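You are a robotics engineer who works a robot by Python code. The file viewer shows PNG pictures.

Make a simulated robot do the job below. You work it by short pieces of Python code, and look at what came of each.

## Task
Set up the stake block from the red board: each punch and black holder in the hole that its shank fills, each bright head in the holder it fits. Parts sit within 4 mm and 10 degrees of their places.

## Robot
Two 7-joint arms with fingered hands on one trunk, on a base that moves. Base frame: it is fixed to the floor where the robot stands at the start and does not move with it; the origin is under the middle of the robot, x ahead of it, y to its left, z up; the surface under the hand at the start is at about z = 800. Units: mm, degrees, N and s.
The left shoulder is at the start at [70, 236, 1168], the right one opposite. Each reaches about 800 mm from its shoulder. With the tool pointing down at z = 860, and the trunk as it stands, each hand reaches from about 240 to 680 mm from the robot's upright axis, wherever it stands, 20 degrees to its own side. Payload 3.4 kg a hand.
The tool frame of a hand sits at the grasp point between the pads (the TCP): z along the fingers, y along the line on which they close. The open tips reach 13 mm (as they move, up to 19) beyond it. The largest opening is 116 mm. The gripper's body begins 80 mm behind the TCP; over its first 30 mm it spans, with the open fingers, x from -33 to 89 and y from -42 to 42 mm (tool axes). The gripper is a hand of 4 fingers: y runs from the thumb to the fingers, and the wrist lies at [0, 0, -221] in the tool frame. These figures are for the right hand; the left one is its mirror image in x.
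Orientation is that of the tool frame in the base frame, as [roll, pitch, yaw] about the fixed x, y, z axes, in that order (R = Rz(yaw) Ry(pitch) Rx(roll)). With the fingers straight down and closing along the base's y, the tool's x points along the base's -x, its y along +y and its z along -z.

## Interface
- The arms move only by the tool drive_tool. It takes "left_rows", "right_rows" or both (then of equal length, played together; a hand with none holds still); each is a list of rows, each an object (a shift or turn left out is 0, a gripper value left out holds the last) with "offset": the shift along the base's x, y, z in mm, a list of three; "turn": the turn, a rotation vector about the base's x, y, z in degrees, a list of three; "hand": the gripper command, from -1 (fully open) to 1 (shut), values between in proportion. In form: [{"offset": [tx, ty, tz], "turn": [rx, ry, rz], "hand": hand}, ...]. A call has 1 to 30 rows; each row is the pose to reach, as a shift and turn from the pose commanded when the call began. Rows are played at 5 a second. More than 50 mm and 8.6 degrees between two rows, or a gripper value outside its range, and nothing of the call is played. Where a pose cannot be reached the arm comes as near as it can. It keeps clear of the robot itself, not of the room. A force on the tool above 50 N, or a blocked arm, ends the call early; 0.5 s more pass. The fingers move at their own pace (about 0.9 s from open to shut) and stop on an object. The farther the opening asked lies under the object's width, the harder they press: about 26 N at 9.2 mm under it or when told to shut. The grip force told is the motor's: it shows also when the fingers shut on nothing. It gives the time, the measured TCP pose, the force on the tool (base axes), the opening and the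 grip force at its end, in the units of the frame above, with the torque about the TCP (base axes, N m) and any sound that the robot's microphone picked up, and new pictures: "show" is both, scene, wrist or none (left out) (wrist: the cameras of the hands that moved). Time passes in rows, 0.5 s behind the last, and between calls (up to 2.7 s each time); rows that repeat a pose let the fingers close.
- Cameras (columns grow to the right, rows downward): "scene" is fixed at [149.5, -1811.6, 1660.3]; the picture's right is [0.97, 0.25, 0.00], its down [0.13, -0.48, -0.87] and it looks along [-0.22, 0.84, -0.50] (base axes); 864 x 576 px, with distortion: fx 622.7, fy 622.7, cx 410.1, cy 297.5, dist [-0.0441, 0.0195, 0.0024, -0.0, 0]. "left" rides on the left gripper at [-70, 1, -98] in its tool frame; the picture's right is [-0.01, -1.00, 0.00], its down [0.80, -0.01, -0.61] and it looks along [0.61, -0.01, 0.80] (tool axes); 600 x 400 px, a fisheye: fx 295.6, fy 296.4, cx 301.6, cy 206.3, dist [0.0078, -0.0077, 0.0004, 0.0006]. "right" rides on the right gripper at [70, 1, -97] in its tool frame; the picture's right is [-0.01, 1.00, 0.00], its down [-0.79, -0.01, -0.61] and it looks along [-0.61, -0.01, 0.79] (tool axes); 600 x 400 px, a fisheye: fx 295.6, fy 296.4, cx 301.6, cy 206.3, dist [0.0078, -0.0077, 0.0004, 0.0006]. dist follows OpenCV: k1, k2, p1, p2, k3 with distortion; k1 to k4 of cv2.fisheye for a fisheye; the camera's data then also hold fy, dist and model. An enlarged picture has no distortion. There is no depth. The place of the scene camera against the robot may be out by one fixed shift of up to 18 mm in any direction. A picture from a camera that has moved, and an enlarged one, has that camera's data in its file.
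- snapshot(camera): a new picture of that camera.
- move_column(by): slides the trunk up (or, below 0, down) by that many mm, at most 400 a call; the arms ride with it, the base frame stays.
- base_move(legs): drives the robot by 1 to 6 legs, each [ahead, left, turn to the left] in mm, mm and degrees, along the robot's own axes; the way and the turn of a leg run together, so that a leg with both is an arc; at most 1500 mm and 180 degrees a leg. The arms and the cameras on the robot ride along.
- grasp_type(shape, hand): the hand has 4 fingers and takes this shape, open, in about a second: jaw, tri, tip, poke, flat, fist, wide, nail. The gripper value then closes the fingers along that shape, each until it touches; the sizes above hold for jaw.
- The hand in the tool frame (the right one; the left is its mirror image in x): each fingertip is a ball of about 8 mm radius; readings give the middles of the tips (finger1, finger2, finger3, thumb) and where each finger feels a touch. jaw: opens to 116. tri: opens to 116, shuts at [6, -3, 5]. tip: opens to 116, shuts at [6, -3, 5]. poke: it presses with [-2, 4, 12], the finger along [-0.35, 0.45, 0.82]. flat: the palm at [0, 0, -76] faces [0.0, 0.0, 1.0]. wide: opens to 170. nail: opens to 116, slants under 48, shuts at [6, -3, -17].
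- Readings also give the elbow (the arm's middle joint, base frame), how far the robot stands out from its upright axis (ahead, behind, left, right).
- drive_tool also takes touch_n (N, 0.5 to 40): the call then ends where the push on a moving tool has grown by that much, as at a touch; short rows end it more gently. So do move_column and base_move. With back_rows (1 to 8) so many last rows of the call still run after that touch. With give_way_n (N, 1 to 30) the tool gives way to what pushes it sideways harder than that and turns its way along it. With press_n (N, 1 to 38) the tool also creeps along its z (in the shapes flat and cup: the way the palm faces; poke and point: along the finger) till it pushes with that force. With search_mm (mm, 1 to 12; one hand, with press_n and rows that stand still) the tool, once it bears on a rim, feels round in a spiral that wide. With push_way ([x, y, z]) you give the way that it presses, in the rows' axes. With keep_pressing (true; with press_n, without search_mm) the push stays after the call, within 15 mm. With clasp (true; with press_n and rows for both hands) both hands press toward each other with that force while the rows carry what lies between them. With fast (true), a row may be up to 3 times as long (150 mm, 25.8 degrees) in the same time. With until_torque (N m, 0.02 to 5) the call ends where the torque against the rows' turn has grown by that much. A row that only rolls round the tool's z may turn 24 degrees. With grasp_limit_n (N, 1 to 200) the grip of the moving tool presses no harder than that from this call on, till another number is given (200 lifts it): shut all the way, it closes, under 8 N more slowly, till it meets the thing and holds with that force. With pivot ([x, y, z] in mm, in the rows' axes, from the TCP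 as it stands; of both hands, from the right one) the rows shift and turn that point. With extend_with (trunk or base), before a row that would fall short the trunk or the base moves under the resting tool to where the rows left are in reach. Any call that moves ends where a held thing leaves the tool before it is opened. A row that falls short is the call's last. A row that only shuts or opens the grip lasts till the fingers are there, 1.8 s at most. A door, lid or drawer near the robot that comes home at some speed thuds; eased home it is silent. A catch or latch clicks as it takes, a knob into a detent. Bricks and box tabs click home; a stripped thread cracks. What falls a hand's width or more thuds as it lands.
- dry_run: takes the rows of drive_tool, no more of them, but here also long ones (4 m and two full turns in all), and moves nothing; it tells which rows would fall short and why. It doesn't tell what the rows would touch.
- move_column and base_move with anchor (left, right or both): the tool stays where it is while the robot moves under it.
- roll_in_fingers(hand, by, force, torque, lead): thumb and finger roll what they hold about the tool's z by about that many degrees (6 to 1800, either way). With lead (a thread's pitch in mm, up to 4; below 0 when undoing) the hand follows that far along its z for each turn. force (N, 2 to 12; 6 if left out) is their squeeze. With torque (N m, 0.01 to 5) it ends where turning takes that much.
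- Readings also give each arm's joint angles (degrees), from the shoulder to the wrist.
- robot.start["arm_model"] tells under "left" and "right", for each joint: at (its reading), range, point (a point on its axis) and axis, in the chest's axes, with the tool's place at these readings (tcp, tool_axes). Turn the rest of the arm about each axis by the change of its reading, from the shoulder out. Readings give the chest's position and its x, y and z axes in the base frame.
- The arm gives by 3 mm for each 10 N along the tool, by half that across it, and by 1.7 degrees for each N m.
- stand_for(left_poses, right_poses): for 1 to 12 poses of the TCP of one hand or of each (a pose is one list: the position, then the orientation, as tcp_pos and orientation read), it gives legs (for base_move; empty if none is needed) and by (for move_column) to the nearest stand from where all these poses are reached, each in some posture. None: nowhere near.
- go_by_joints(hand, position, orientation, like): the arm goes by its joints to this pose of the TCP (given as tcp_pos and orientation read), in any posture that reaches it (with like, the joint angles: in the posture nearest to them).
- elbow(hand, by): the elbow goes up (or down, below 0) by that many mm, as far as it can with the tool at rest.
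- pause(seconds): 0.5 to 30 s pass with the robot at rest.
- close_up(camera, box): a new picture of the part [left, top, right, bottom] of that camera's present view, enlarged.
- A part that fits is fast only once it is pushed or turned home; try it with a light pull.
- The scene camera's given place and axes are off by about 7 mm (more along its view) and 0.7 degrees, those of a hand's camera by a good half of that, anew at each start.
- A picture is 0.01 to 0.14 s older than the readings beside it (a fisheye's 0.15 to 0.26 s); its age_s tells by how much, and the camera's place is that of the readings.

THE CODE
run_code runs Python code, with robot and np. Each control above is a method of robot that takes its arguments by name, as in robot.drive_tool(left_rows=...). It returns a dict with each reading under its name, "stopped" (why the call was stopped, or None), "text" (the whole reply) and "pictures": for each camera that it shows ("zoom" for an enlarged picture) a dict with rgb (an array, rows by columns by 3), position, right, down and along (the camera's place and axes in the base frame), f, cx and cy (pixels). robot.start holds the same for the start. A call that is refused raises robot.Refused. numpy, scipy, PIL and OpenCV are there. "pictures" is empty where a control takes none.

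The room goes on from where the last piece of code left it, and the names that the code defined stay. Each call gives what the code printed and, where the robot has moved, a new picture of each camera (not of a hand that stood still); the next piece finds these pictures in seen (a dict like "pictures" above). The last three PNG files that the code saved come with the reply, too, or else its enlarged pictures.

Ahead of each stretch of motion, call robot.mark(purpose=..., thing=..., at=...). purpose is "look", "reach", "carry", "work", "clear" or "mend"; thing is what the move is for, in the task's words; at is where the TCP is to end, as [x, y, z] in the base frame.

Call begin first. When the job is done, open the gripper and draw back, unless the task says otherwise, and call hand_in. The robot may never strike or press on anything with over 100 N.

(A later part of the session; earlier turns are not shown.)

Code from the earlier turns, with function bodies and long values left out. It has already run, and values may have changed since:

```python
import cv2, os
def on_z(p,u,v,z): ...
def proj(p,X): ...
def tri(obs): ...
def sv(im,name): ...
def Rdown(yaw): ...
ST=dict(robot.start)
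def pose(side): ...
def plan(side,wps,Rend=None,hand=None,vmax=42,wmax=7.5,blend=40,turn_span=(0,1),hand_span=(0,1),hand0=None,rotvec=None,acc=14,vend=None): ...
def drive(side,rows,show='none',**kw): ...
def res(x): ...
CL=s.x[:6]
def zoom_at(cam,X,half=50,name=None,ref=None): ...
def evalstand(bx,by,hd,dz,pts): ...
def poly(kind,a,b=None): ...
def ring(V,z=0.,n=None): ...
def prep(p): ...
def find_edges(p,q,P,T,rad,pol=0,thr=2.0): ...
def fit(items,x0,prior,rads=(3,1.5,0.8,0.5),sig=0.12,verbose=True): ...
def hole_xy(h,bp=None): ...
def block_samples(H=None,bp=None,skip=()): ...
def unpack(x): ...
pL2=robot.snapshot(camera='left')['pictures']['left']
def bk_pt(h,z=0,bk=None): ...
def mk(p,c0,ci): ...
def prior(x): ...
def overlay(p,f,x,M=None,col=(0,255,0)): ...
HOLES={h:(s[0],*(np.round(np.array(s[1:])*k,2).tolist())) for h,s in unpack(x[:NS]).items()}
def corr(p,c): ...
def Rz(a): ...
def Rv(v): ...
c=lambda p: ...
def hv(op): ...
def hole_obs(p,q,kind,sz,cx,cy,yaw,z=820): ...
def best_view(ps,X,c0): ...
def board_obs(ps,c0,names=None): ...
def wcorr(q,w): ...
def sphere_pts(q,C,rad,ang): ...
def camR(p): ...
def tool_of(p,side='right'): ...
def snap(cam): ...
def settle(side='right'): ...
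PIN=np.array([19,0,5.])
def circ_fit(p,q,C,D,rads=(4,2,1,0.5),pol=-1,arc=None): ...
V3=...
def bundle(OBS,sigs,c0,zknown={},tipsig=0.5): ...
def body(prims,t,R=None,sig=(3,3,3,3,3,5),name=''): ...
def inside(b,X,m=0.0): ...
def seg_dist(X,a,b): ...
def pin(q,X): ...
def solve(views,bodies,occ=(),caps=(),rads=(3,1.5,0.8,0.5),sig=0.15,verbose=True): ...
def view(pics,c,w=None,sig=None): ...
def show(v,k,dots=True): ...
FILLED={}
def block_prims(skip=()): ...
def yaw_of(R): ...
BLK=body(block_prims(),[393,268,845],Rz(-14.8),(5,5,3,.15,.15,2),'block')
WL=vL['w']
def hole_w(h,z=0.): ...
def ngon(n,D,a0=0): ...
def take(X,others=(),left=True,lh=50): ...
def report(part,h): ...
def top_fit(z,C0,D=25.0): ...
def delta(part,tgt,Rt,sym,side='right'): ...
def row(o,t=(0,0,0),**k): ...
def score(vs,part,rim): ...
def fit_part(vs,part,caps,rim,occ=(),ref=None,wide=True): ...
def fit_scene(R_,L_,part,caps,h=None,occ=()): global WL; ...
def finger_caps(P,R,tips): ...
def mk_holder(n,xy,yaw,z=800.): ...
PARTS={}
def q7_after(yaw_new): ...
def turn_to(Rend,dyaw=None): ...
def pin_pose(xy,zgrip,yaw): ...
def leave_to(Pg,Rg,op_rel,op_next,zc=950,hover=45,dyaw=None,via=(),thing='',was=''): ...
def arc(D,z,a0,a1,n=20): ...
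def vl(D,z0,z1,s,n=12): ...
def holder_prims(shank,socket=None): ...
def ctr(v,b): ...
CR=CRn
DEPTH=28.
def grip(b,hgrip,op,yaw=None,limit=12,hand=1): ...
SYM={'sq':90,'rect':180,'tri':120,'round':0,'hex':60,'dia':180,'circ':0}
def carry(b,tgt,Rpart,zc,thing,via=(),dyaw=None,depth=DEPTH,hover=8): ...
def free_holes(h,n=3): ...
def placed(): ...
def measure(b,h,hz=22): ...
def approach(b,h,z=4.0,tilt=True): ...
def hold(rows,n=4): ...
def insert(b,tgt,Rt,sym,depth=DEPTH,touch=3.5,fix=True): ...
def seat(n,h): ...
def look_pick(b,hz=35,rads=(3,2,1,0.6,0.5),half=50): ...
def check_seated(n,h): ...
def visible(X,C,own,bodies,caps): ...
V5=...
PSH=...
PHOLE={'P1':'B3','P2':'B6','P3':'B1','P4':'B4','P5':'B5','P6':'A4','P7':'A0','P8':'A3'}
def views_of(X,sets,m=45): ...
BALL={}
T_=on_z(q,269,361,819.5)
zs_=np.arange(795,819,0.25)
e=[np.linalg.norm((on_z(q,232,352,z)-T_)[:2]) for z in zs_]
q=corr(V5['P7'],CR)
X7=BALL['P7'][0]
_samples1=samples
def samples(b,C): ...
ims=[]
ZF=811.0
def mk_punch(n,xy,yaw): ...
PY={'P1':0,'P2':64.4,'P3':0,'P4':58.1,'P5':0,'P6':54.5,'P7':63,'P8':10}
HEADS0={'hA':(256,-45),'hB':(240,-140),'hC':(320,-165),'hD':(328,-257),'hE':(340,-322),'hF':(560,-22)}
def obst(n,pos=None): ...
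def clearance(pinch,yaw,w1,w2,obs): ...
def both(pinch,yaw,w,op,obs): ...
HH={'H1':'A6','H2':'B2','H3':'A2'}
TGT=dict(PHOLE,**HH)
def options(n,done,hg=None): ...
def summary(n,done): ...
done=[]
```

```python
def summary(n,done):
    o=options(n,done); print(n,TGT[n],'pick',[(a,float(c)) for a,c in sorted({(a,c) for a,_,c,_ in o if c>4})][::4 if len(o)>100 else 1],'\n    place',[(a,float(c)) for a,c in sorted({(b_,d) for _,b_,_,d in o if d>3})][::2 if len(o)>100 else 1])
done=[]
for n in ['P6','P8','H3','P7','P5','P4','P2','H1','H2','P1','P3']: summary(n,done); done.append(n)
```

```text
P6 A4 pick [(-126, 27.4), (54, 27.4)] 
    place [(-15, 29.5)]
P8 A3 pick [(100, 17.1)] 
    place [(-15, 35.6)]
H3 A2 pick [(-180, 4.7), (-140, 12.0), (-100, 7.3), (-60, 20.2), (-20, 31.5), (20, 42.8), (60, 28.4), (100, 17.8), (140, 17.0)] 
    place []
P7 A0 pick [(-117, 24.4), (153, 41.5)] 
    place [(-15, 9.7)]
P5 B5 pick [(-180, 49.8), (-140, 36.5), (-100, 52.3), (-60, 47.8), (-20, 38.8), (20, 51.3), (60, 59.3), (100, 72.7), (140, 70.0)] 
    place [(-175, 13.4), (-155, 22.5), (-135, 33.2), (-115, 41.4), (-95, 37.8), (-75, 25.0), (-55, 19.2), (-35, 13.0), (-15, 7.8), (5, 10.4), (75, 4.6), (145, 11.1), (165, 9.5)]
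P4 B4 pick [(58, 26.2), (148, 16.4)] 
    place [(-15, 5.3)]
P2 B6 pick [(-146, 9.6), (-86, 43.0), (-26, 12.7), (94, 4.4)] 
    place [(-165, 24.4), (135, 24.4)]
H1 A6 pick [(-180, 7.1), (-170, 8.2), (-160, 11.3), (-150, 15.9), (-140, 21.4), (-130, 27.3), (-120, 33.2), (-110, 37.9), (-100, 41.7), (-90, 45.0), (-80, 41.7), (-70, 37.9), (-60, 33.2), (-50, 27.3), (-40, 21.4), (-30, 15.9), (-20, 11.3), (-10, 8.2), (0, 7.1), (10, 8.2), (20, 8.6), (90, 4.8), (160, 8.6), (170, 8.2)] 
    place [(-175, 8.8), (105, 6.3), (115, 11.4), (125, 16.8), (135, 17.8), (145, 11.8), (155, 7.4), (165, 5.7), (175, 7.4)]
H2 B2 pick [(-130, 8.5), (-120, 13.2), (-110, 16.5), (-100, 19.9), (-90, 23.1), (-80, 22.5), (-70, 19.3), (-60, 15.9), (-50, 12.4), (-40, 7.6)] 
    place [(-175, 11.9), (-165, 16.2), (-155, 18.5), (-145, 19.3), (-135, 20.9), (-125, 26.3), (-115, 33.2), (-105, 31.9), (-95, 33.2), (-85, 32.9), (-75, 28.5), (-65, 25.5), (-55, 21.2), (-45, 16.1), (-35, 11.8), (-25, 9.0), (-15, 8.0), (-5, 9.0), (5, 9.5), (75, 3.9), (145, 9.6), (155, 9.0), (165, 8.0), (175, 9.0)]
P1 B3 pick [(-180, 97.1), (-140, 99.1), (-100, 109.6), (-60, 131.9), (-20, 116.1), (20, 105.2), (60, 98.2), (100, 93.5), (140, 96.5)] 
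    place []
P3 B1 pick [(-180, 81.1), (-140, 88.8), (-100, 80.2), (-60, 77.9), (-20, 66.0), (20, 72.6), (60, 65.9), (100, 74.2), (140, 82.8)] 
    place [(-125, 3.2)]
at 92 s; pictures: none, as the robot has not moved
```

```python
def options(n,done,hg=None):
    b=PARTS[n]; h=TGT[n]; kind=HOLES[h][0]; py=yaw_of(b['R']); hy=yaw_of(BLK['R'])
    rest=[o for m in list(PSH)+list(HH)+list(HEADS0) if m!=n and m not in done for o in obst(m)]
    inb=[o for m in ('H4','H5','H6') for o in obst(m)]+[o for m in done if m in TGT for o in obst(m,hole_w(TGT[m],-DEPTH))]
    if n[0]=='H': rel=np.arange(0,360,10.); w=25; op=40; opr=34; hg=hg or 57
    else:
        w={'tri':11.4}.get(kind,PSH[n][-1]); op=b['D']+12; opr=b['D']+7; hg=hg or 54
        rel={'round':np.arange(0,360,10.),'sq':[0,90,180,270],'rect':[0,180],'tri':np.arange(30,360,60.)}[kind]
        if hg>60: rel=np.arange(0,360,10.); w=b['D']*(0.7 if hg<70 else 1)
    out=[]; wrap=lambda a:(a+180)%360-180
    pk=b['t']+[0,0,hg]; pl=hole_w(h,hg-DEPTH); cpl={}
    for a in rel:
        y1=wrap(py+a); c1=both(pk,y1,w,op,rest)
        for k in (np.arange(0,360,SYM[kind]) if SYM[kind] else np.arange(0,360,10.)):
            y2=round(wrap(hy+k+a),1)
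            if y2 not in cpl: cpl[y2]=both(pl,y2,w,opr,inb)
            out.append((round(y1),round(y2),round(c1,1),round(cpl[y2],1)))
    return out
def summary(n,done,hg=None):
    o=options(n,done,hg); print(n,TGT[n],hg,'pick',[(a,float(c)) for a,c in sorted({(a,c) for a,_,c,_ in o if c>4})][::4 if len(o)>100 else 1],'\n    place',[(a,float(c)) for a,c in sorted({(b_,d) for _,b_,_,d in o if d>3})])
done=[]
for n,hg in [('H3',None),('P6',None),('P8',66),('P7',None),('P5',None),('P4',None),('P2',None),('H1',None),('H2',None),('P1',66),('P3',66)]:
    if n in('H3','P6','P8','P1','P3'): summary(n,done,hg)
    done.append(n)
print()
done=[]
for n,hg in [('H3',None),('P6',None),('P8',66),('P7',None),('P1',None),('P4',None),('P5',66),('P2',None),('P3',None),('H2',None),('H1',None)]:
    if n in('P4','P5','P2','H2','P3'): summary(n,done,hg)
    done.append(n)
```

```text
H3 A2 None pick [(-180, 5.1), (-140, 12.2), (-100, 7.8), (-60, 20.6), (-20, 31.7), (20, 43.1), (60, 28.8), (100, 18.2), (140, 17.3)] 
    place [(-175, 27.1), (-165, 23.0), (-155, 18.1), (-145, 12.8), (-135, 7.7), (-125, 3.3), (55, 3.3), (105, 6.5), (115, 11.5), (125, 16.8), (135, 21.9), (145, 26.2), (155, 29.6), (165, 32.9), (175, 30.4)]
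P6 A4 None pick [(-126, 27.9), (54, 27.9)] 
    place [(-15, 29.5)]
P8 A3 66 pick [(-180, 7.8), (-80, 4.3), (10, 7.4), (50, 24.1), (90, 22.4), (130, 31.6), (170, 10.4)] 
    place [(-135, 4.8), (-125, 9.3), (-115, 6.4), (-105, 5.3), (-95, 6.4), (-85, 9.3), (-75, 6.1), (45, 6.2), (55, 9.3), (65, 6.4), (75, 5.3), (85, 6.4), (95, 9.3), (105, 4.8)]
P1 B3 66 pick [(-180, 101.7), (-140, 105.9), (-100, 115.8), (-60, 135.4), (-20, 117.8), (20, 107.1), (60, 100.2), (100, 100.6), (140, 98.5)] 
    place [(-125, 3.4), (-85, 3.4), (-75, 6.1), (55, 3.4), (95, 3.4)]
P3 B1 66 pick [(-180, 85.8), (-140, 91.4), (-100, 86.3), (-60, 86.1), (-20, 71.7), (20, 75.7), (60, 70.6), (100, 82.8), (140, 90.6)] 
    place [(-135, 5.2), (-125, 9.3), (-115, 7.6), (-105, 7.0), (-95, 7.6), (-85, 9.3), (-75, 5.2), (65, 3.9), (75, 4.9), (85, 3.9)]

P4 B4 None pick [(58, 26.5), (148, 16.7)] 
    place [(165, 6.1)]
P5 B5 66 pick [(-180, 101.3), (-140, 96.4), (-100, 84.9), (-60, 73.6), (-20, 64.1), (20, 69.8), (60, 64.7), (100, 80.8), (140, 86.3)] 
    place [(-175, 19.6), (-165, 22.5), (-155, 19.6), (-145, 13.6), (-135, 7.9), (125, 5.3), (135, 11.2), (145, 17.8), (155, 17.5), (165, 16.9), (175, 17.6)]
P2 B6 None pick [(-146, 9.9), (-86, 43.0), (-26, 13.0), (94, 4.4)] 
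    place [(-165, 24.6), (135, 24.6)]
P3 B1 None pick [(-180, 81.5), (-140, 89.0), (-100, 80.7), (-60, 78.5), (-20, 66.4), (20, 72.8), (60, 66.3), (100, 74.9), (140, 83.4)] 
    place [(-175, 14.9), (-165, 18.8), (-155, 17.1), (-145, 12.3), (-135, 7.8), (-125, 4.0), (-85, 4.0), (135, 5.6), (145, 11.5), (155, 10.7), (165, 11.3), (175, 12.3)]
H2 B2 None pick [(-90, 4.8)] 
    place []
at 92 s; pictures: none, as the robot has not moved
```

```python
X,e=tri([(corr(V5['hc'],CR),599-278,599-115),(corr(pL2,CL),320,238)]); print(X,e, on_z(corr(V5['hc'],CR),599-278,599-115,865))
def multi(mk,pics,xy,yaws,cs=None,rads=(3,2,1,0.5)):
    best=None
    for yw in yaws:
        b=mk(xy,yw); vs=[view([p],CR) for p in pics]; solve(vs,[b],rads=rads,verbose=False); sc=score(vs,b,None)
        if best is None or sc>best[0]: best=(sc,b,vs)
    sc,b,vs=best; print(b['id'],sc,b['t'],round(yaw_of(b['R']),1)); return b,vs
xy=on_z(corr(V5['hc'],CR),599-278,599-115,865)
b,vs=multi(lambda xy,yw:mk_holder('H3',xy,yw),[V5['hc']],xy,np.arange(0,90,15)); PARTS['H3']=b
sv(show(vs[0],0),'a1.png')
o=[x for x in options('H3',[]) if x[2]>12 and x[3]>12 and 100<x[1]<170 and -60<x[0]<70]; print(sorted(o,key=lambda x:abs(x[1]-x[0]))[:12])
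```

```text
[ 274.69 -294.39  869.84] [0.441973081207281, 0.4419730812071874] [ 257.15 -299.83  865.  ]
H3 112 [ 259.05 -299.34  800.09] 91.7
[(52, 125, np.float64(35.1), np.float64(16.8)), (62, 135, np.float64(32.5), np.float64(21.9)), (-38, 125, np.float64(31.5), np.float64(16.8)), (-28, 135, np.float64(35.0), np.float64(21.9)), (-18, 145, np.float64(39.3), np.float64(26.2)), (-8, 155, np.float64(44.2), np.float64(29.6)), (2, 165, np.float64(49.2), np.float64(32.9))]
at 92 s; pictures: a1.png
```

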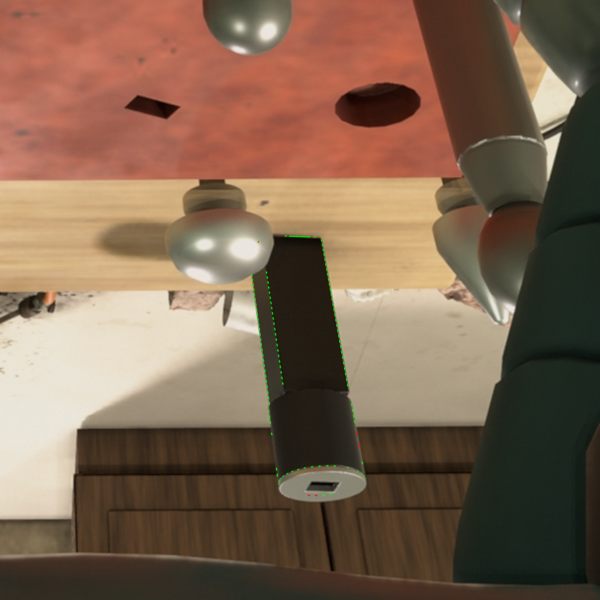

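```python
Pg,Rg=pin_pose(b['t'],857,62)
r=leave_to(Pg,Rg,40,42,zc=950,via=[[370,170,950],[400,-60,950],[330,-250,950]],thing='black holder',was='black holder')
if r:
    i1=look_pick(b); i2=check_seated('H5','B0'); sv(np.hstack([i1,i2]),'a1.png')
```

```text
t 98.7 stop None | pos [249.8, -314.4, 909.7] ori [-179.9, 0.2, 61.7] F [0.3, -0.6, -0.1] open 41.8 gf 0.2 q [88.5, 134.0, -105.7, 128.2, -99.9, 76.4, -156.5]
v0/part n162 med0.04 in98%
H3 [ 259.87 -298.11  799.97] shift [ 0.82  1.23 -0.12] yaw 90.8 [0.03 0.04 0.17 0.05 0.04 0.13]
v0/set n61 med0.05 in100%
H5 in B0 foot [ -0.46  -1.17 -26.03] tilt [1.02 2.46] block moved [ 0.41  0.51 -3.4 ]
at 99 s; pictures: scene, right, a1.png
```

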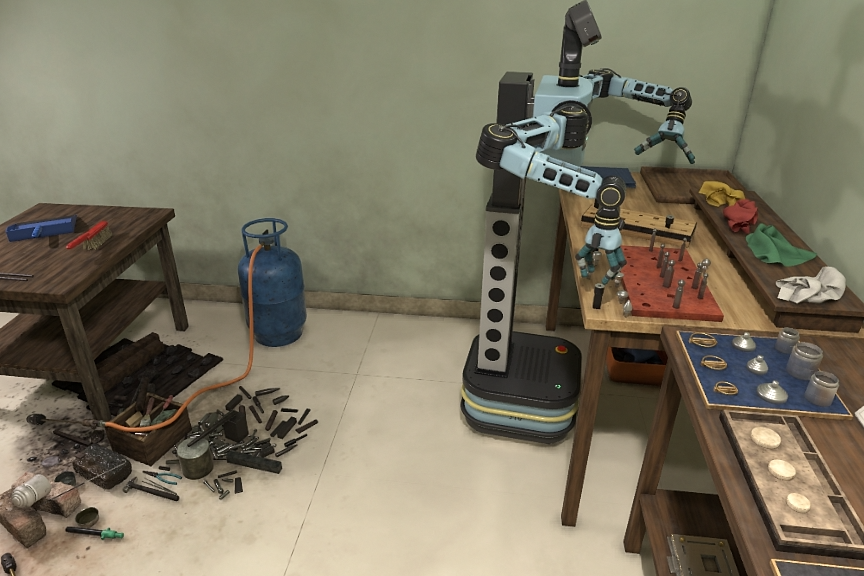

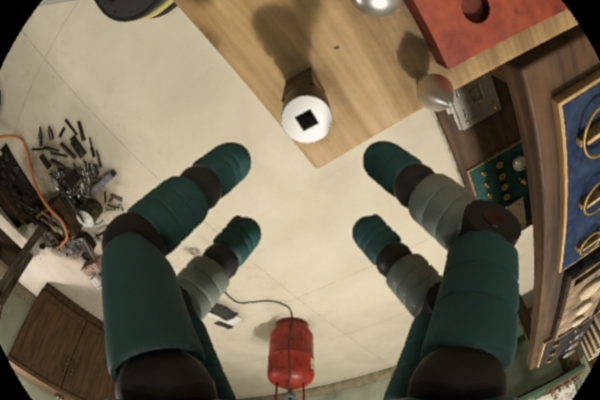

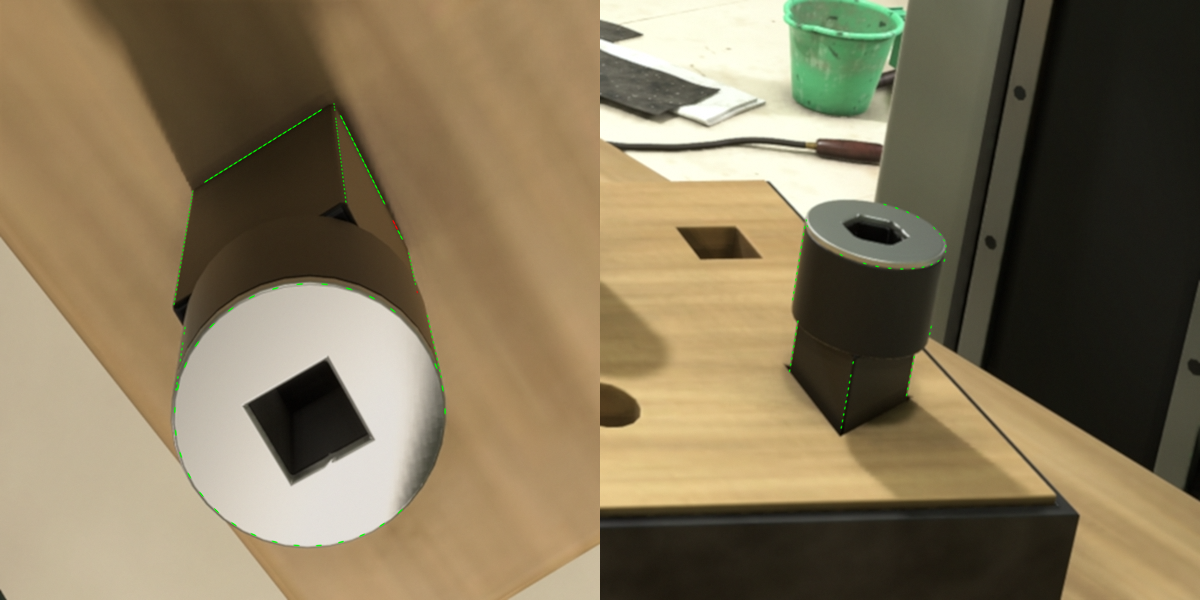

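```python
def grip(b,hgrip,op,yaw=None,limit=12,hand=1,Ph=None,check=False):
    settle(); P,R=pose('right'); Rg=Rdown(yaw_of(R) if yaw is None else yaw)
    Pg=b['t']+b['R'][:,2]*hgrip-Rg@PIN
    if Ph is not None: print('hover lag',P-Ph); Pg=Pg+0.5*np.clip(P-Ph,-3,3)
    rows=plan('right',[Pg+[0,0,min(22,(P[2]-Pg[2])*0.55)],Pg],Rg,vmax=18,acc=8,blend=12,turn_span=(0,0.6))
    if check: return drive('right',hold(rows,3))
    last=rows[-1]; rows+=[dict(last,hand=hv(op-6)),dict(last,hand=hand),dict(last,hand=hand)]
    r=drive('right',rows,grasp_limit_n=limit); return gripped(b,hgrip,r)
def gripped(b,hgrip,r):
    settle(); P,R=pose('right')
    print('tips',r['right_fingertips'],'touch',r.get('right_touch'),'part in hand',R.T@(b['t']+b['R'][:,2]*hgrip-P))
    b['inh']=(R.T@(b['t']-P),R.T@b['R']); return r
pR6=snap('right'); q=corr(pR6,CR)
V6={k:zoom_at('right',X,50,ref=q) for k,X in dict(hE=(340,-322,822),hD=(328,-257,815)).items()}
r=grip(b,57,42,Ph=Pg+[0,0,45])
b['b0']=30
r=carry(b,hole_w('A2'),BLK['R']@Rz(180),985,'black holder',via=[[390,-170,985],[400,100,985]])
if r: print(r['right_fingertips'],r.get('right_touch')); e=measure(b,'A2')
sv(np.hstack([V6['hE']['rgb'],V6['hD']['rgb']]),'a2.png')
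```

```text
hover lag [-0.14  0.38  0.88]
t 101.9 stop None | pos [250.7, -313.4, 863.2] ori [179.7, -0.1, 61.7] F [0.1, 0.5, 0.2] open 14.1 gf 12.2 q [88.2, 130.6, -114.1, 125.0, -104.3, 68.3, -154.9]
tips [[18.9, 19.1, 4.5], [-19.2, 7.5, 5.0], [-19.1, -6.5, 5.1], [18.1, -18.9, 4.2]] touch [[18.3, 11.7, 3.4], None, None, [17.8, -12.3, 4.8]] part in hand [18.39  1.51  5.88]
t 107.9 stop None | pos [350.8, 235.3, 915.0] ori [179.7, 0.3, 136.3] F [-0.3, -1.0, -2.7] open 14.1 gf 11.4 q [83.9, 9.5, -99.4, 114.5, -100.3, 83.2, -120.2]
[[18.4, 17.3, 4.1], [-19.1, 5.5, 3.2], [-18.8, -5.5, 4.1], [18.3, -17.5, 4.2]] [[18.8, 12.2, 3.6], None, None, [16.9, -13.1, 3.9]]
scores [227, 229, 233, 238, 203, 230, 229, 173, 144, 85, 111]
v0/block n64 med0.06 in100% | v0/part n125 med0.03 in100% | v1/block n208 med0.04 in100% | v1/part n124 med0.04 in98%
foot-hole (block axes) [ 2.52 -1.52  8.95] tilt [ 1.4  -0.08] yaw -179.09 sd [0.04 0.04 0.1  0.06 0.05 0.08] | block [392.34 265.04 844.11] -14.85
in hand [18.15 -0.15 61.47] lean [-1.65  0.73]
at 108 s; pictures: scene, right, a1.png, a2.png
```

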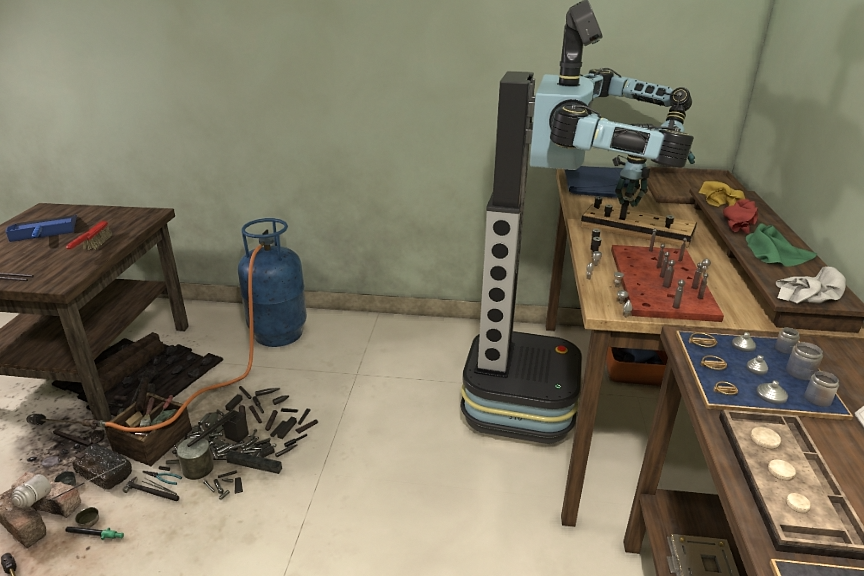

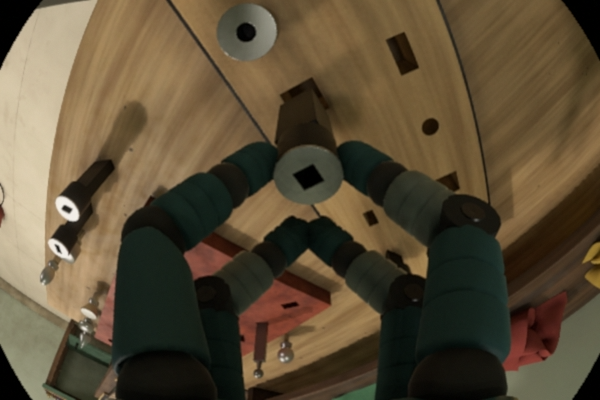

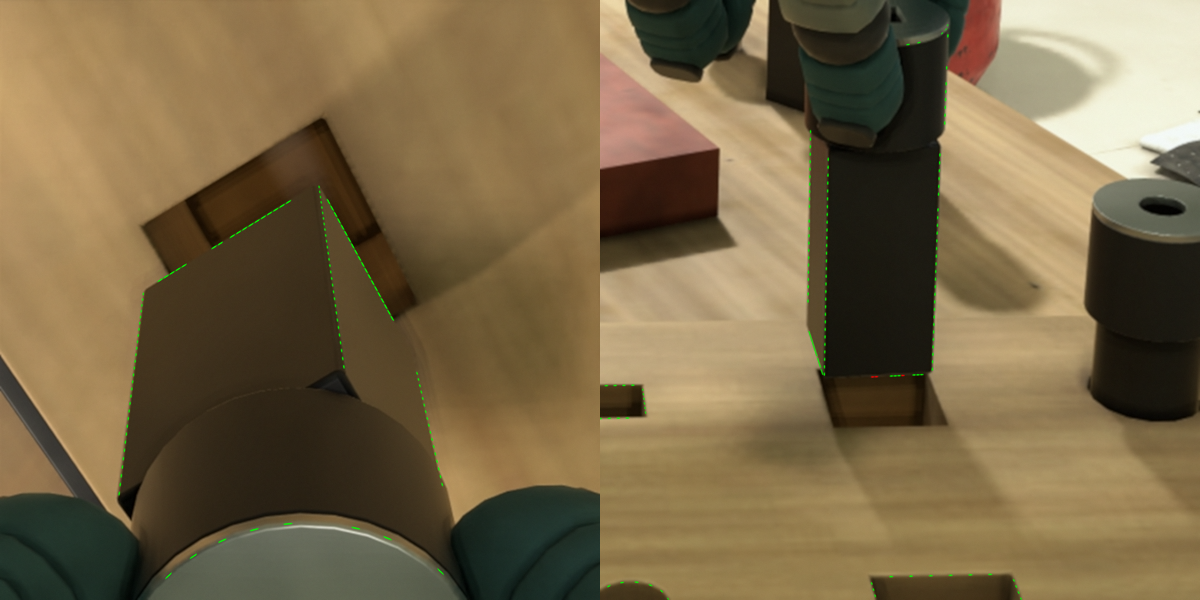

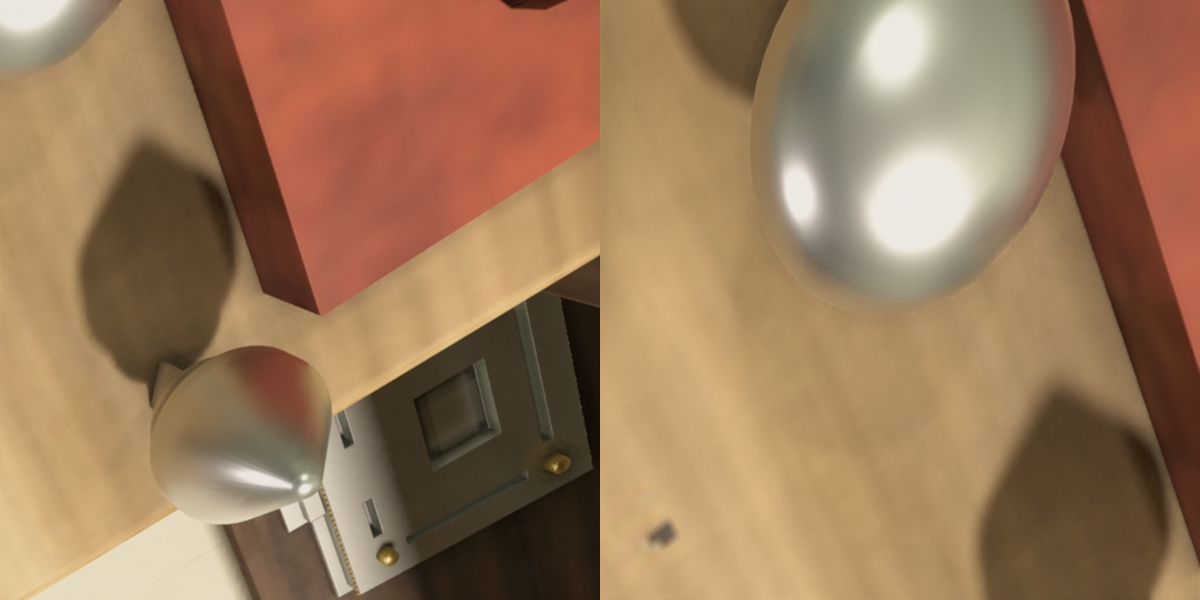

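```python
q=corr(snap('right'),CR); V7={k:zoom_at('right',X,50,ref=q) for k,X in dict(H1=(253,60,835),H2=(253,-3,835),hF=(560,-22,825)).items()}
r=approach(b,'A2',4.0); e=measure(b,'A2')
```

```text
move [-3.68  2.4  -4.57] [-0.45 -1.33 -0.91]
t 109.2 stop None | pos [347.1, 238.5, 910.3] ori [179.3, 1.4, 135.3] F [0.0, 0.4, -2.6] open 14.1 gf 11.6 q [83.7, 8.1, -100.2, 114.4, -101.7, 83.4, -117.5]
scores [249, 253, 254, 250, 244, 257, 260, 242, 260, 254, 251]
v0/block n67 med0.07 in100% | v0/part n134 med0.04 in100% | v1/block n203 med0.04 in100% | v1/part n137 med0.03 in100%
foot-hole (block axes) [-0.96 -0.2   4.48] tilt [ 0.27 -0.08] yaw -179.99 sd [0.04 0.04 0.09 0.06 0.04 0.08] | block [391.5  269.33 844.33] -14.78
in hand [18.4  -0.19 61.19] lean [-1.69  0.73]
at 109 s; pictures: scene, right, a1.png
```

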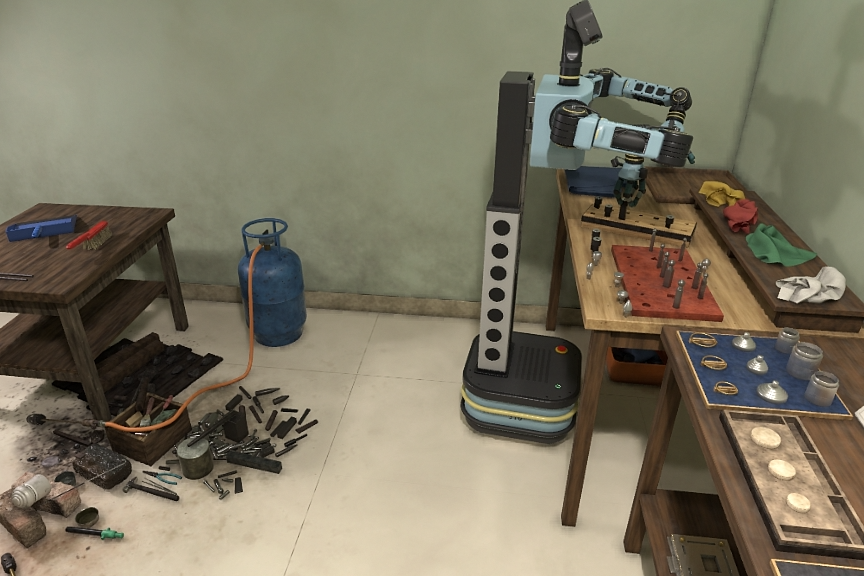

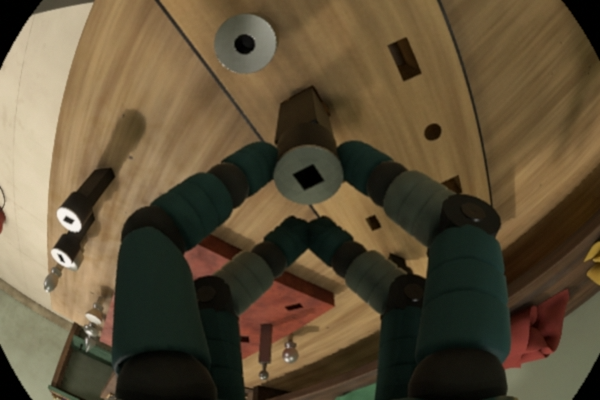

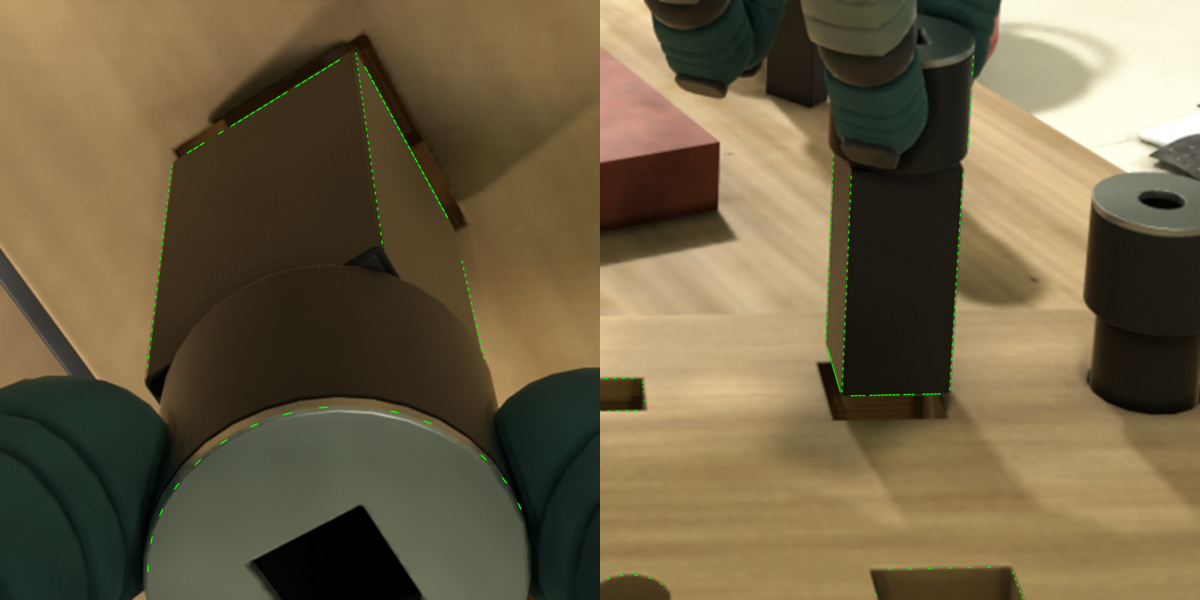

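```python
r=insert(b,hole_w('A2'),BLK['R'],90)
```

```text
t 112.8 stop stopped in row 16 (right hand): the force on the tool changed by as much as was asked; the commanded pose now lies on the row's line, as far along as the tool got | pos [348.9, 237.6, 878.9] ori [179.3, 1.2, 135.3] F [-0.6, -0.2, -0.2] open 14.3 gf 12.5 q [81.1, 7.5, -104.0, 112.1, -105.5, 80.3, -118.1]
rows 16 foot depth -27.4 touch [[18.2, 11.8, 4.3], None, None, [16.7, -12.5, 4.1]]
at 113 s; pictures: scene, right
```

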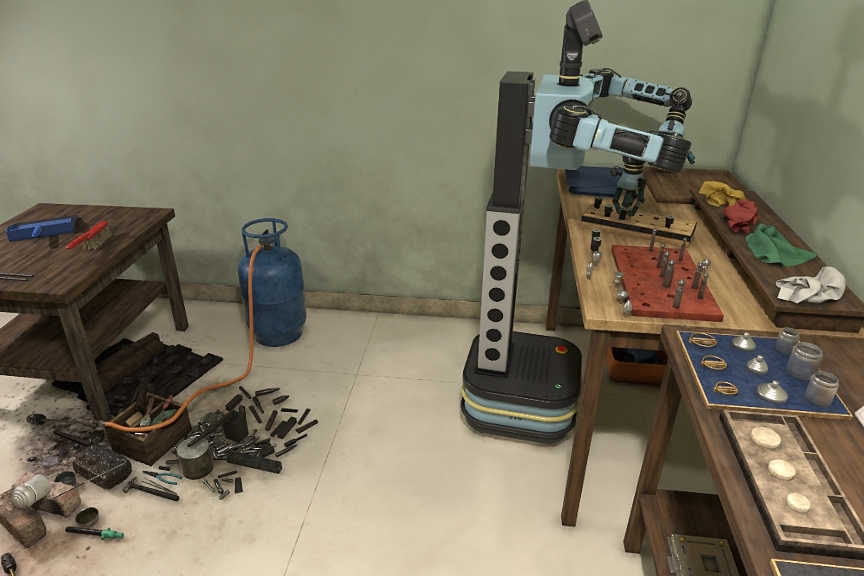

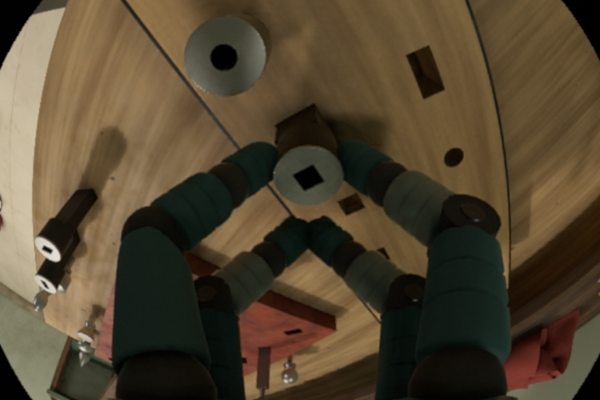

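```python
BM=(np.array([392.2,266.8,844.3]),Rz(-14.8))
def hole_m(h,z=0.): return BM[0]+BM[1]@np.r_[hole_xy(h),z]
def block_prims(skip=()): return [('ring',poly(*s)+hole_xy(h),0.,1) for h,s in HOLES.items() if h not in skip]
def free_holes(h,n=4):
    P,R=pose('right'); q=corr(snap('right'),CR); caps=finger_caps(P,R,ST['right_fingertips']); out=[]
    for k in HOLES:
        if k==h: continue
        Pp,_=ring(poly(*HOLES[k])); X=hole_w(k)+Pp@BLK['R'].T; uv=proj(q,X)
        ok=(uv[:,0]>25)&(uv[:,0]<575)&(uv[:,1]>0)&(uv[:,1]<345)&visible(X,q['position'],None,placed(),caps)
        if ok.mean()>0.25: out.append((np.linalg.norm(hole_w(k)-hole_w(h))/ok.mean()**0.5,k))
    return [k for _,k in sorted(out)][:n]
def gripped(b,hgrip,r):
    settle(); P,R=pose('right'); tp=np.array(r['right_fingertips'])
    print('tips',r['right_fingertips'],'touch',r.get('right_touch'))
    iR=R.T@b['R']; b['inh']=(np.array([19,(tp[0,1]+tp[3,1])/2,4.3])-iR[:,2]*hgrip,iR); b['zmin']=None; return r
def pose_mean():
    """mean of the reading and the camera's own place: both are noisy"""
    Pr=np.array(ST['right_tcp_pos']); settle(); ST['right_tcp_pos']=((np.array(ST['right_tcp_pos'])+Pr)/2).tolist()
def settle_blk():
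    """pose of the hand freed of reading noise by the last block fit"""
    return BM[0]-BLK['t']
def seat(n,h):
    FILLED[h]=n; b=PARTS[n]; s=SYM[HOLES[h][0]]; y=yaw_of(BLK['R'].T@b['R'])
    BLK['t'],BLK['R']=BM[0].copy(),BM[1].copy()
    b['t']=hole_w(h,-DEPTH); b['R']=BLK['R']@Rz(s*np.round(y/s) if s else y); b['name']='set'; b['zmin']=DEPTH+1
seat('H3','A2')
for h,n in list(FILLED.items()): seat(n,h)
b=PARTS['P6']; Pg,Rg=pin_pose(b['t'],ZF+54,54.5)
r=leave_to(Pg,Rg,38,26,zc=950,thing='punch',was='black holder')
if r:
    i1=look_pick(b,55); i2=check_seated('H3','A2'); sv(np.hstack([i1,i2]),'a1.png')
```

```text
t 118.0 stop None | pos [490.7, 1.1, 914.6] ori [179.7, 0.3, 54.0] F [0.8, 0.0, -0.2] open 24.8 gf 0.1 q [82.6, 52.7, -95.0, 112.6, -98.7, 82.0, -83.3]
v0/part n97 med0.16 in74%
P6 [502.84  16.11 812.  ] shift [0.48 1.03 1.  ] yaw 58.6 [0.19 0.23 0.28 0.16 0.14 0.72]
v0/set n63 med0.07 in100%
H3 in A2 foot [ -0.35   0.01 -26.48] tilt [0.64 0.  ] block moved [-0.71  2.58 -0.04]
at 118 s; pictures: scene, right, a1.png
```

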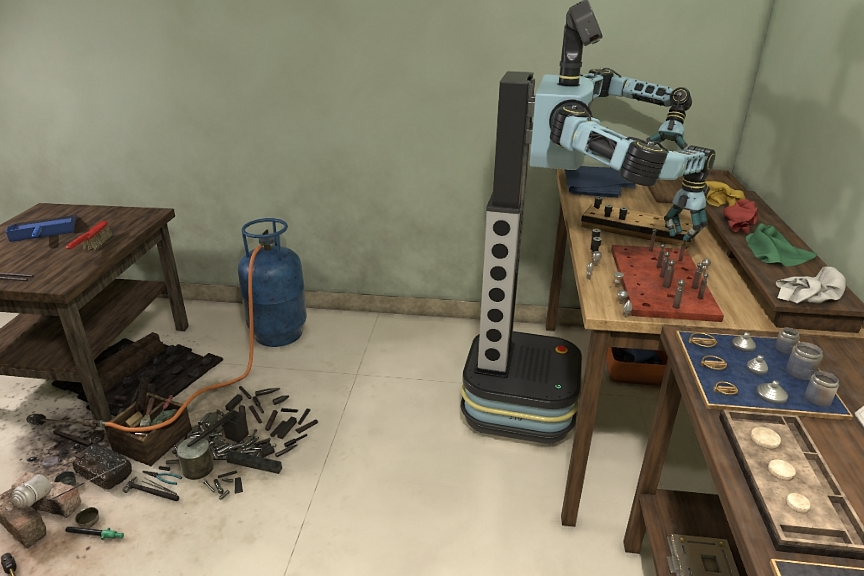

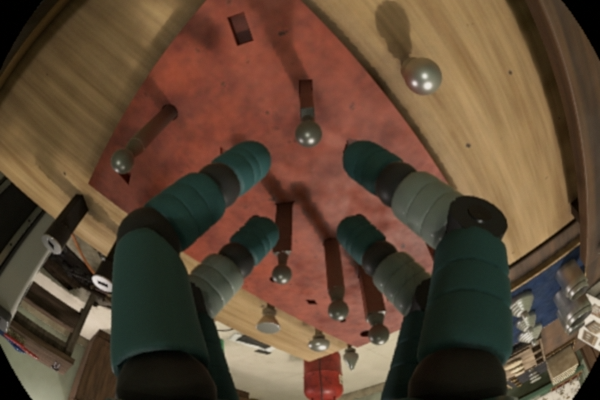

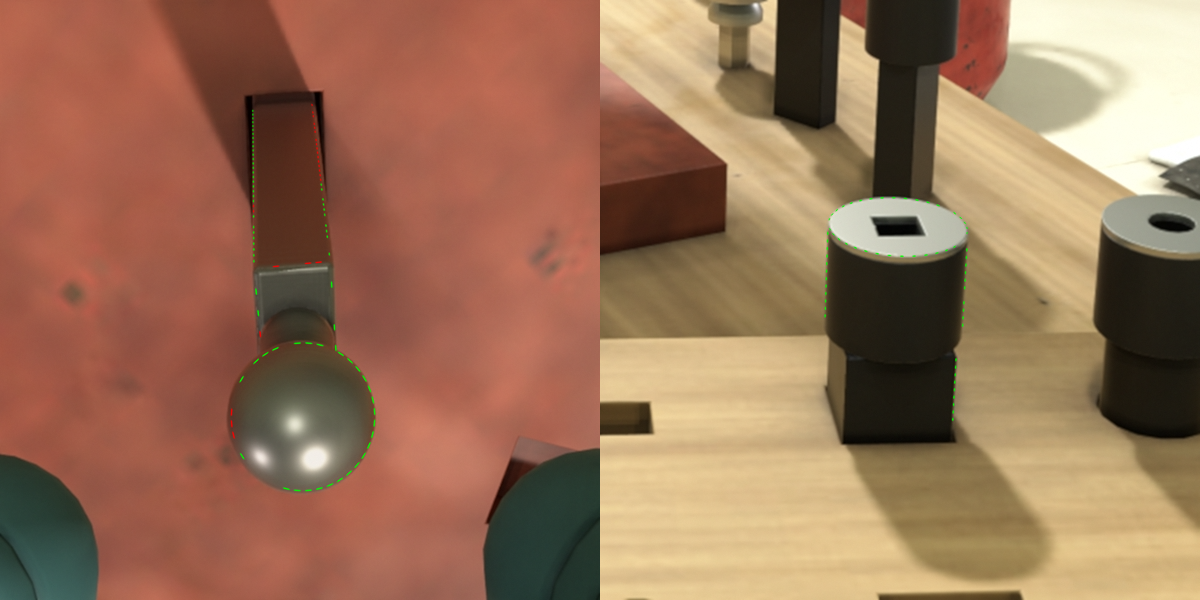

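```python
def look_pick(b,hz=35,rads=(3,2,1,0.6,0.4),half=50):
    p=settle(); q=corr(p,CR); z=zoom_at('right',b['t']+[0,0,hz],half,ref=q); P,R=pose('right')
    t0=b['t'].copy(); b['sig']=np.array([3,3,1.5,.4,.4,6 if b['sig'][5]>0.1 else .01]); b['piv']=0; v=view([z],CR)
    solve([v],[b],caps=finger_caps(P,R,ST['right_fingertips']),rads=rads); print(b['id'],b['t'],'shift',b['t']-t0,'yaw',round(yaw_of(b['R']),1),'tilt',np.degrees(b['R'][:2,2]),b['sd']); return show(v,0)
b=mk_punch('P6',(502.8,16.1),56); PARTS['P6']=b; sv(look_pick(b,55),'a1.png')
q=corr(snap('right'),CR); V8={k:zoom_at('right',X,50,ref=q) for k,X in dict(hF=(560,-22,825),hd=(300,-170,825),hE=(335,-290,825),P2=(433,-51,855)).items()}
```

```text
v0/part n109 med0.04 in100%
P6 [504.28  18.28 816.11] shift [1.48 2.18 5.11] yaw 57.2 tilt [-0.52 -0.69] [0.21 0.3  0.4  0.25 0.18 0.56]
at 118 s; pictures: a1.png
```

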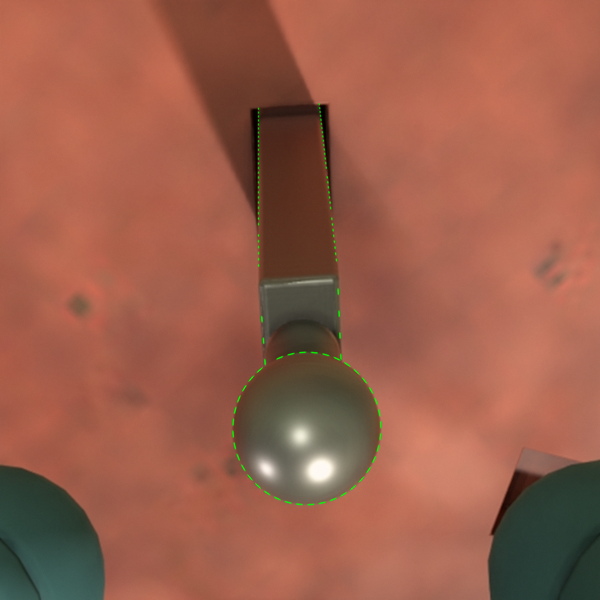

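```python
for n,D in dict(P6=11.9,P1=12.9,P2=12.9,P8=12.9,P3=15.9,P7=15.9,P4=18.9,P5=18.9).items(): BALL[n]=(BALL[n][0],D)
for n in PSH: PARTS[n]=mk_punch(n,BALL[n][0],PY[n])
b=mk_punch('P6',(502.8,16.1),56); PARTS['P6']=b; sv(look_pick(b,55),'a1.png'); print(pose('right')[0],Pg+[0,0,45])
```

```text
v0/part n106 med0.08 in100%
P6 [504.19  18.11 814.03] shift [1.39 2.01 3.03] yaw 57.4 tilt [-0.79 -1.11] [0.23 0.32 0.43 0.26 0.19 0.59]
[490.26   0.84 915.65] [491.33  -0.39 915.  ]
at 118 s; pictures: a1.png
```

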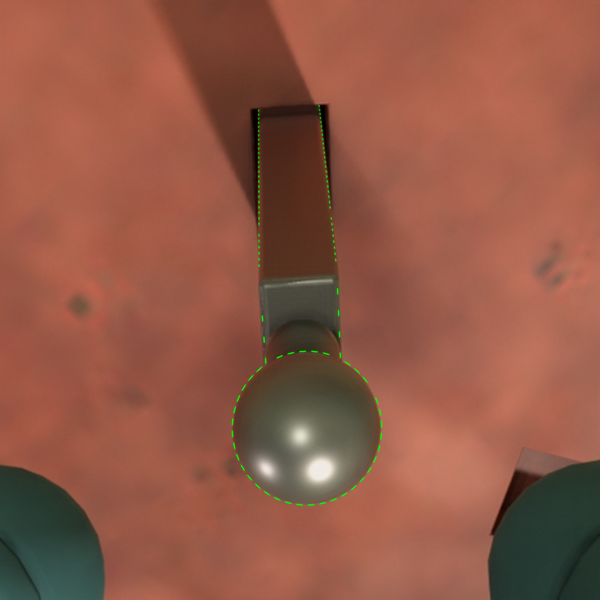

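```python
PSH['P6']=('rect',13.85,6.8); BALL['P6']=(BALL['P6'][0],12.0)
b=mk_punch('P6',(503.0,16.3),57); b['t'][2]=811.8; PARTS['P6']=b
r=grip(b,53.5,26,yaw=57,Ph=Pg+[0,0,45])
b['b0']=25
r=carry(b,hole_m('A4'),BM[1],975,'punch')
if r: print(r['right_fingertips'],r.get('right_touch')); e=measure(b,'A4')
```

```text
hover lag [-1.07  1.24  0.65]
t 120.9 stop None | pos [492.4, 1.3, 871.7] ori [179.9, 0.0, 57.0] F [-0.9, 0.4, 0.1] open 0.9 gf 12.1 q [78.0, 50.8, -97.4, 109.0, -103.1, 76.8, -87.0]
tips [[19.2, 10.8, 5.2], [-18.6, 5.5, 3.9], [-19.6, -5.5, 3.0], [18.5, -7.0, 4.0]] touch [[18.6, 5.8, 4.4], None, None, [17.9, -0.7, 4.0]]
t 124.8 stop None | pos [413.8, 230.1, 909.9] ori [179.8, 0.3, -14.9] F [0.2, -0.1, -0.8] open 1.4 gf 11.9 q [81.7, 11.8, -96.8, 103.9, -99.8, 83.9, 18.0]
[[18.9, 11.2, 3.6], [-18.6, 5.5, 3.9], [-19.0, -5.5, 3.5], [18.5, -7.0, 4.0]] [[18.8, 6.0, 3.7], None, None, [18.1, -0.7, 3.8]]
scores [121, 127, 131, 133, 120, 121, 127, 122, 64, 108, 72]
v0/block n50 med0.04 in100% | v0/part n100 med0.01 in99% | v1/block n226 med0.04 in100% | v1/part n47 med0.11 in94%
foot-hole (block axes) [-2.45 -0.67  7.76] tilt [-0.66 -2.05] yaw -0.34 sd [0.06 0.02 0.11 0.04 0.06 0.2 ] | block [393.3  266.83 843.96] -14.87
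in hand [18.12 -0.01 57.96] lean [-0.9   2.24]
at 125 s; pictures: scene, right, a1.png
```

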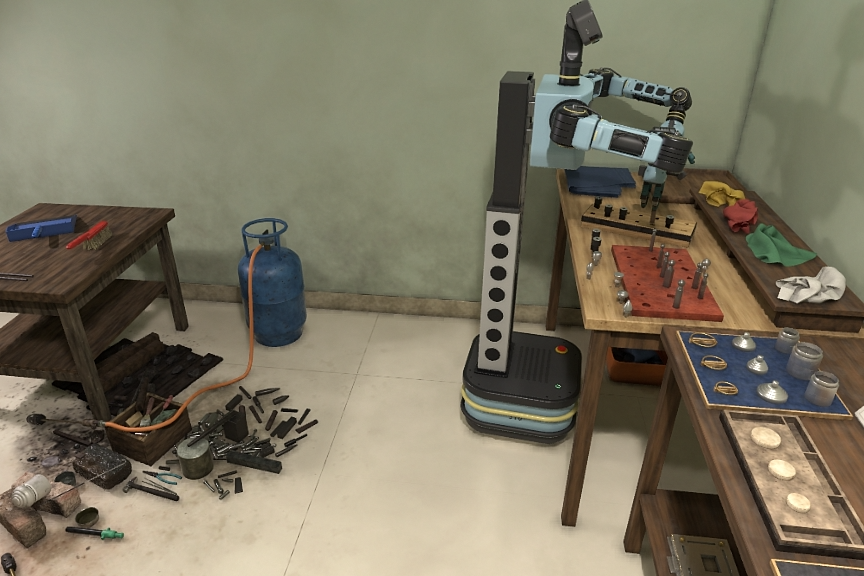

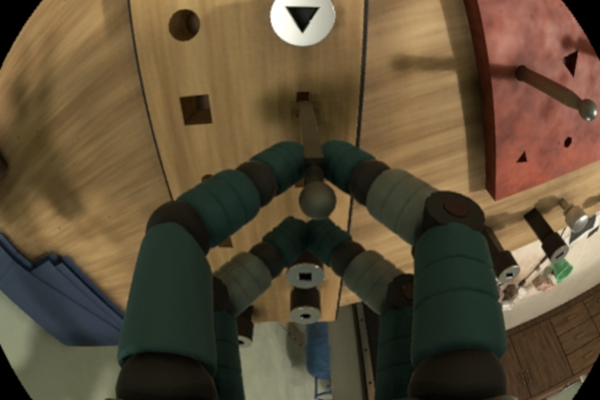

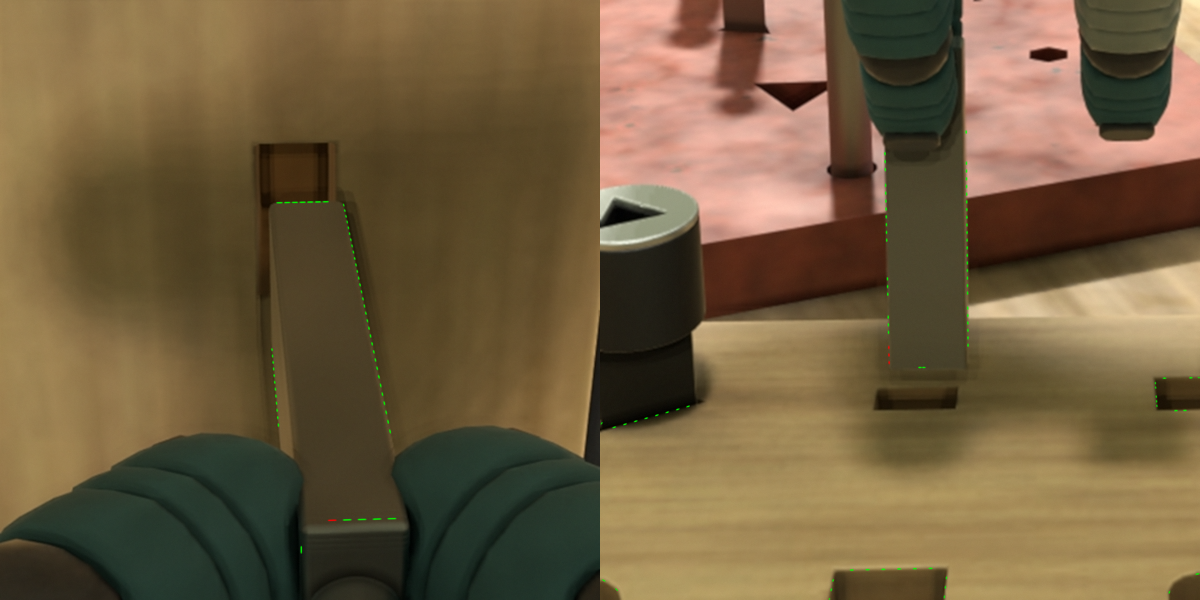

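```python
_fe=find_edges
def find_edges(p,q,P,T,rad,pol=0,thr=0.9): return _fe(p,q,P,T,rad,pol,thr)
def measure(b,h,hz=20):
    settle(); P,R=pose('right'); b['t'],b['R']=P+R@b['inh'][0],R@b['inh'][1]; b['sig']=np.array([3,3,3,3,3,4 if SYM[HOLES[h][0]] else .01]); b['piv']=40
    fh=free_holes(h); top=b['t']+b['R'][:,2]*(b.get('zc',65))
    R_,_=take(hole_w(h,hz),[top]+[hole_w(k) for k in fh],left=False)
    ql=wcorr(corr(snap('left'),CL),WL); L_=[zoom_at('left',hole_w(h,hz),34,ref=ql),zoom_at('left',top,40,ref=ql)]+[zoom_at('left',(hole_w('A%d'%k)+hole_w('B%d'%k))/2,55,ref=ql) for k in(1,3,5)]
    BLK['prims']=block_prims([h]); caps=finger_caps(P,R,ST['right_fingertips'])
    vR,vL=fit_scene(R_,L_,b,caps,h,occ=placed()); e,Rr=report(b,h); b['inh']=(R.T@(b['t']-P),R.T@b['R'])
    print('in hand',b['inh'][0],'lean',np.degrees(b['inh'][1][:2,2])); global LV; LV=(vR,vL)
    sv(np.hstack([show(vR,0),show(vR,1),show(vL,0)[::-1,::-1]]),'a1.png'); return e
e=measure(b,'A4')
```

```text
scores [123, 140, 135, 136, 131, 124, 106, 133, 138, 136, 119]
v0/block n48 med0.05 in100% | v0/part n97 med0.02 in100% | v1/block n220 med0.04 in100% | v1/part n51 med0.07 in98%
foot-hole (block axes) [-2.45 -0.65  7.59] tilt [-0.81 -2.06] yaw -0.31 sd [0.05 0.02 0.1  0.04 0.06 0.2 ] | block [393.29 266.83 843.95] -14.86
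in hand [18.12 -0.02 58.18] lean [-1.02  2.28]
at 125 s; pictures: a1.png
```

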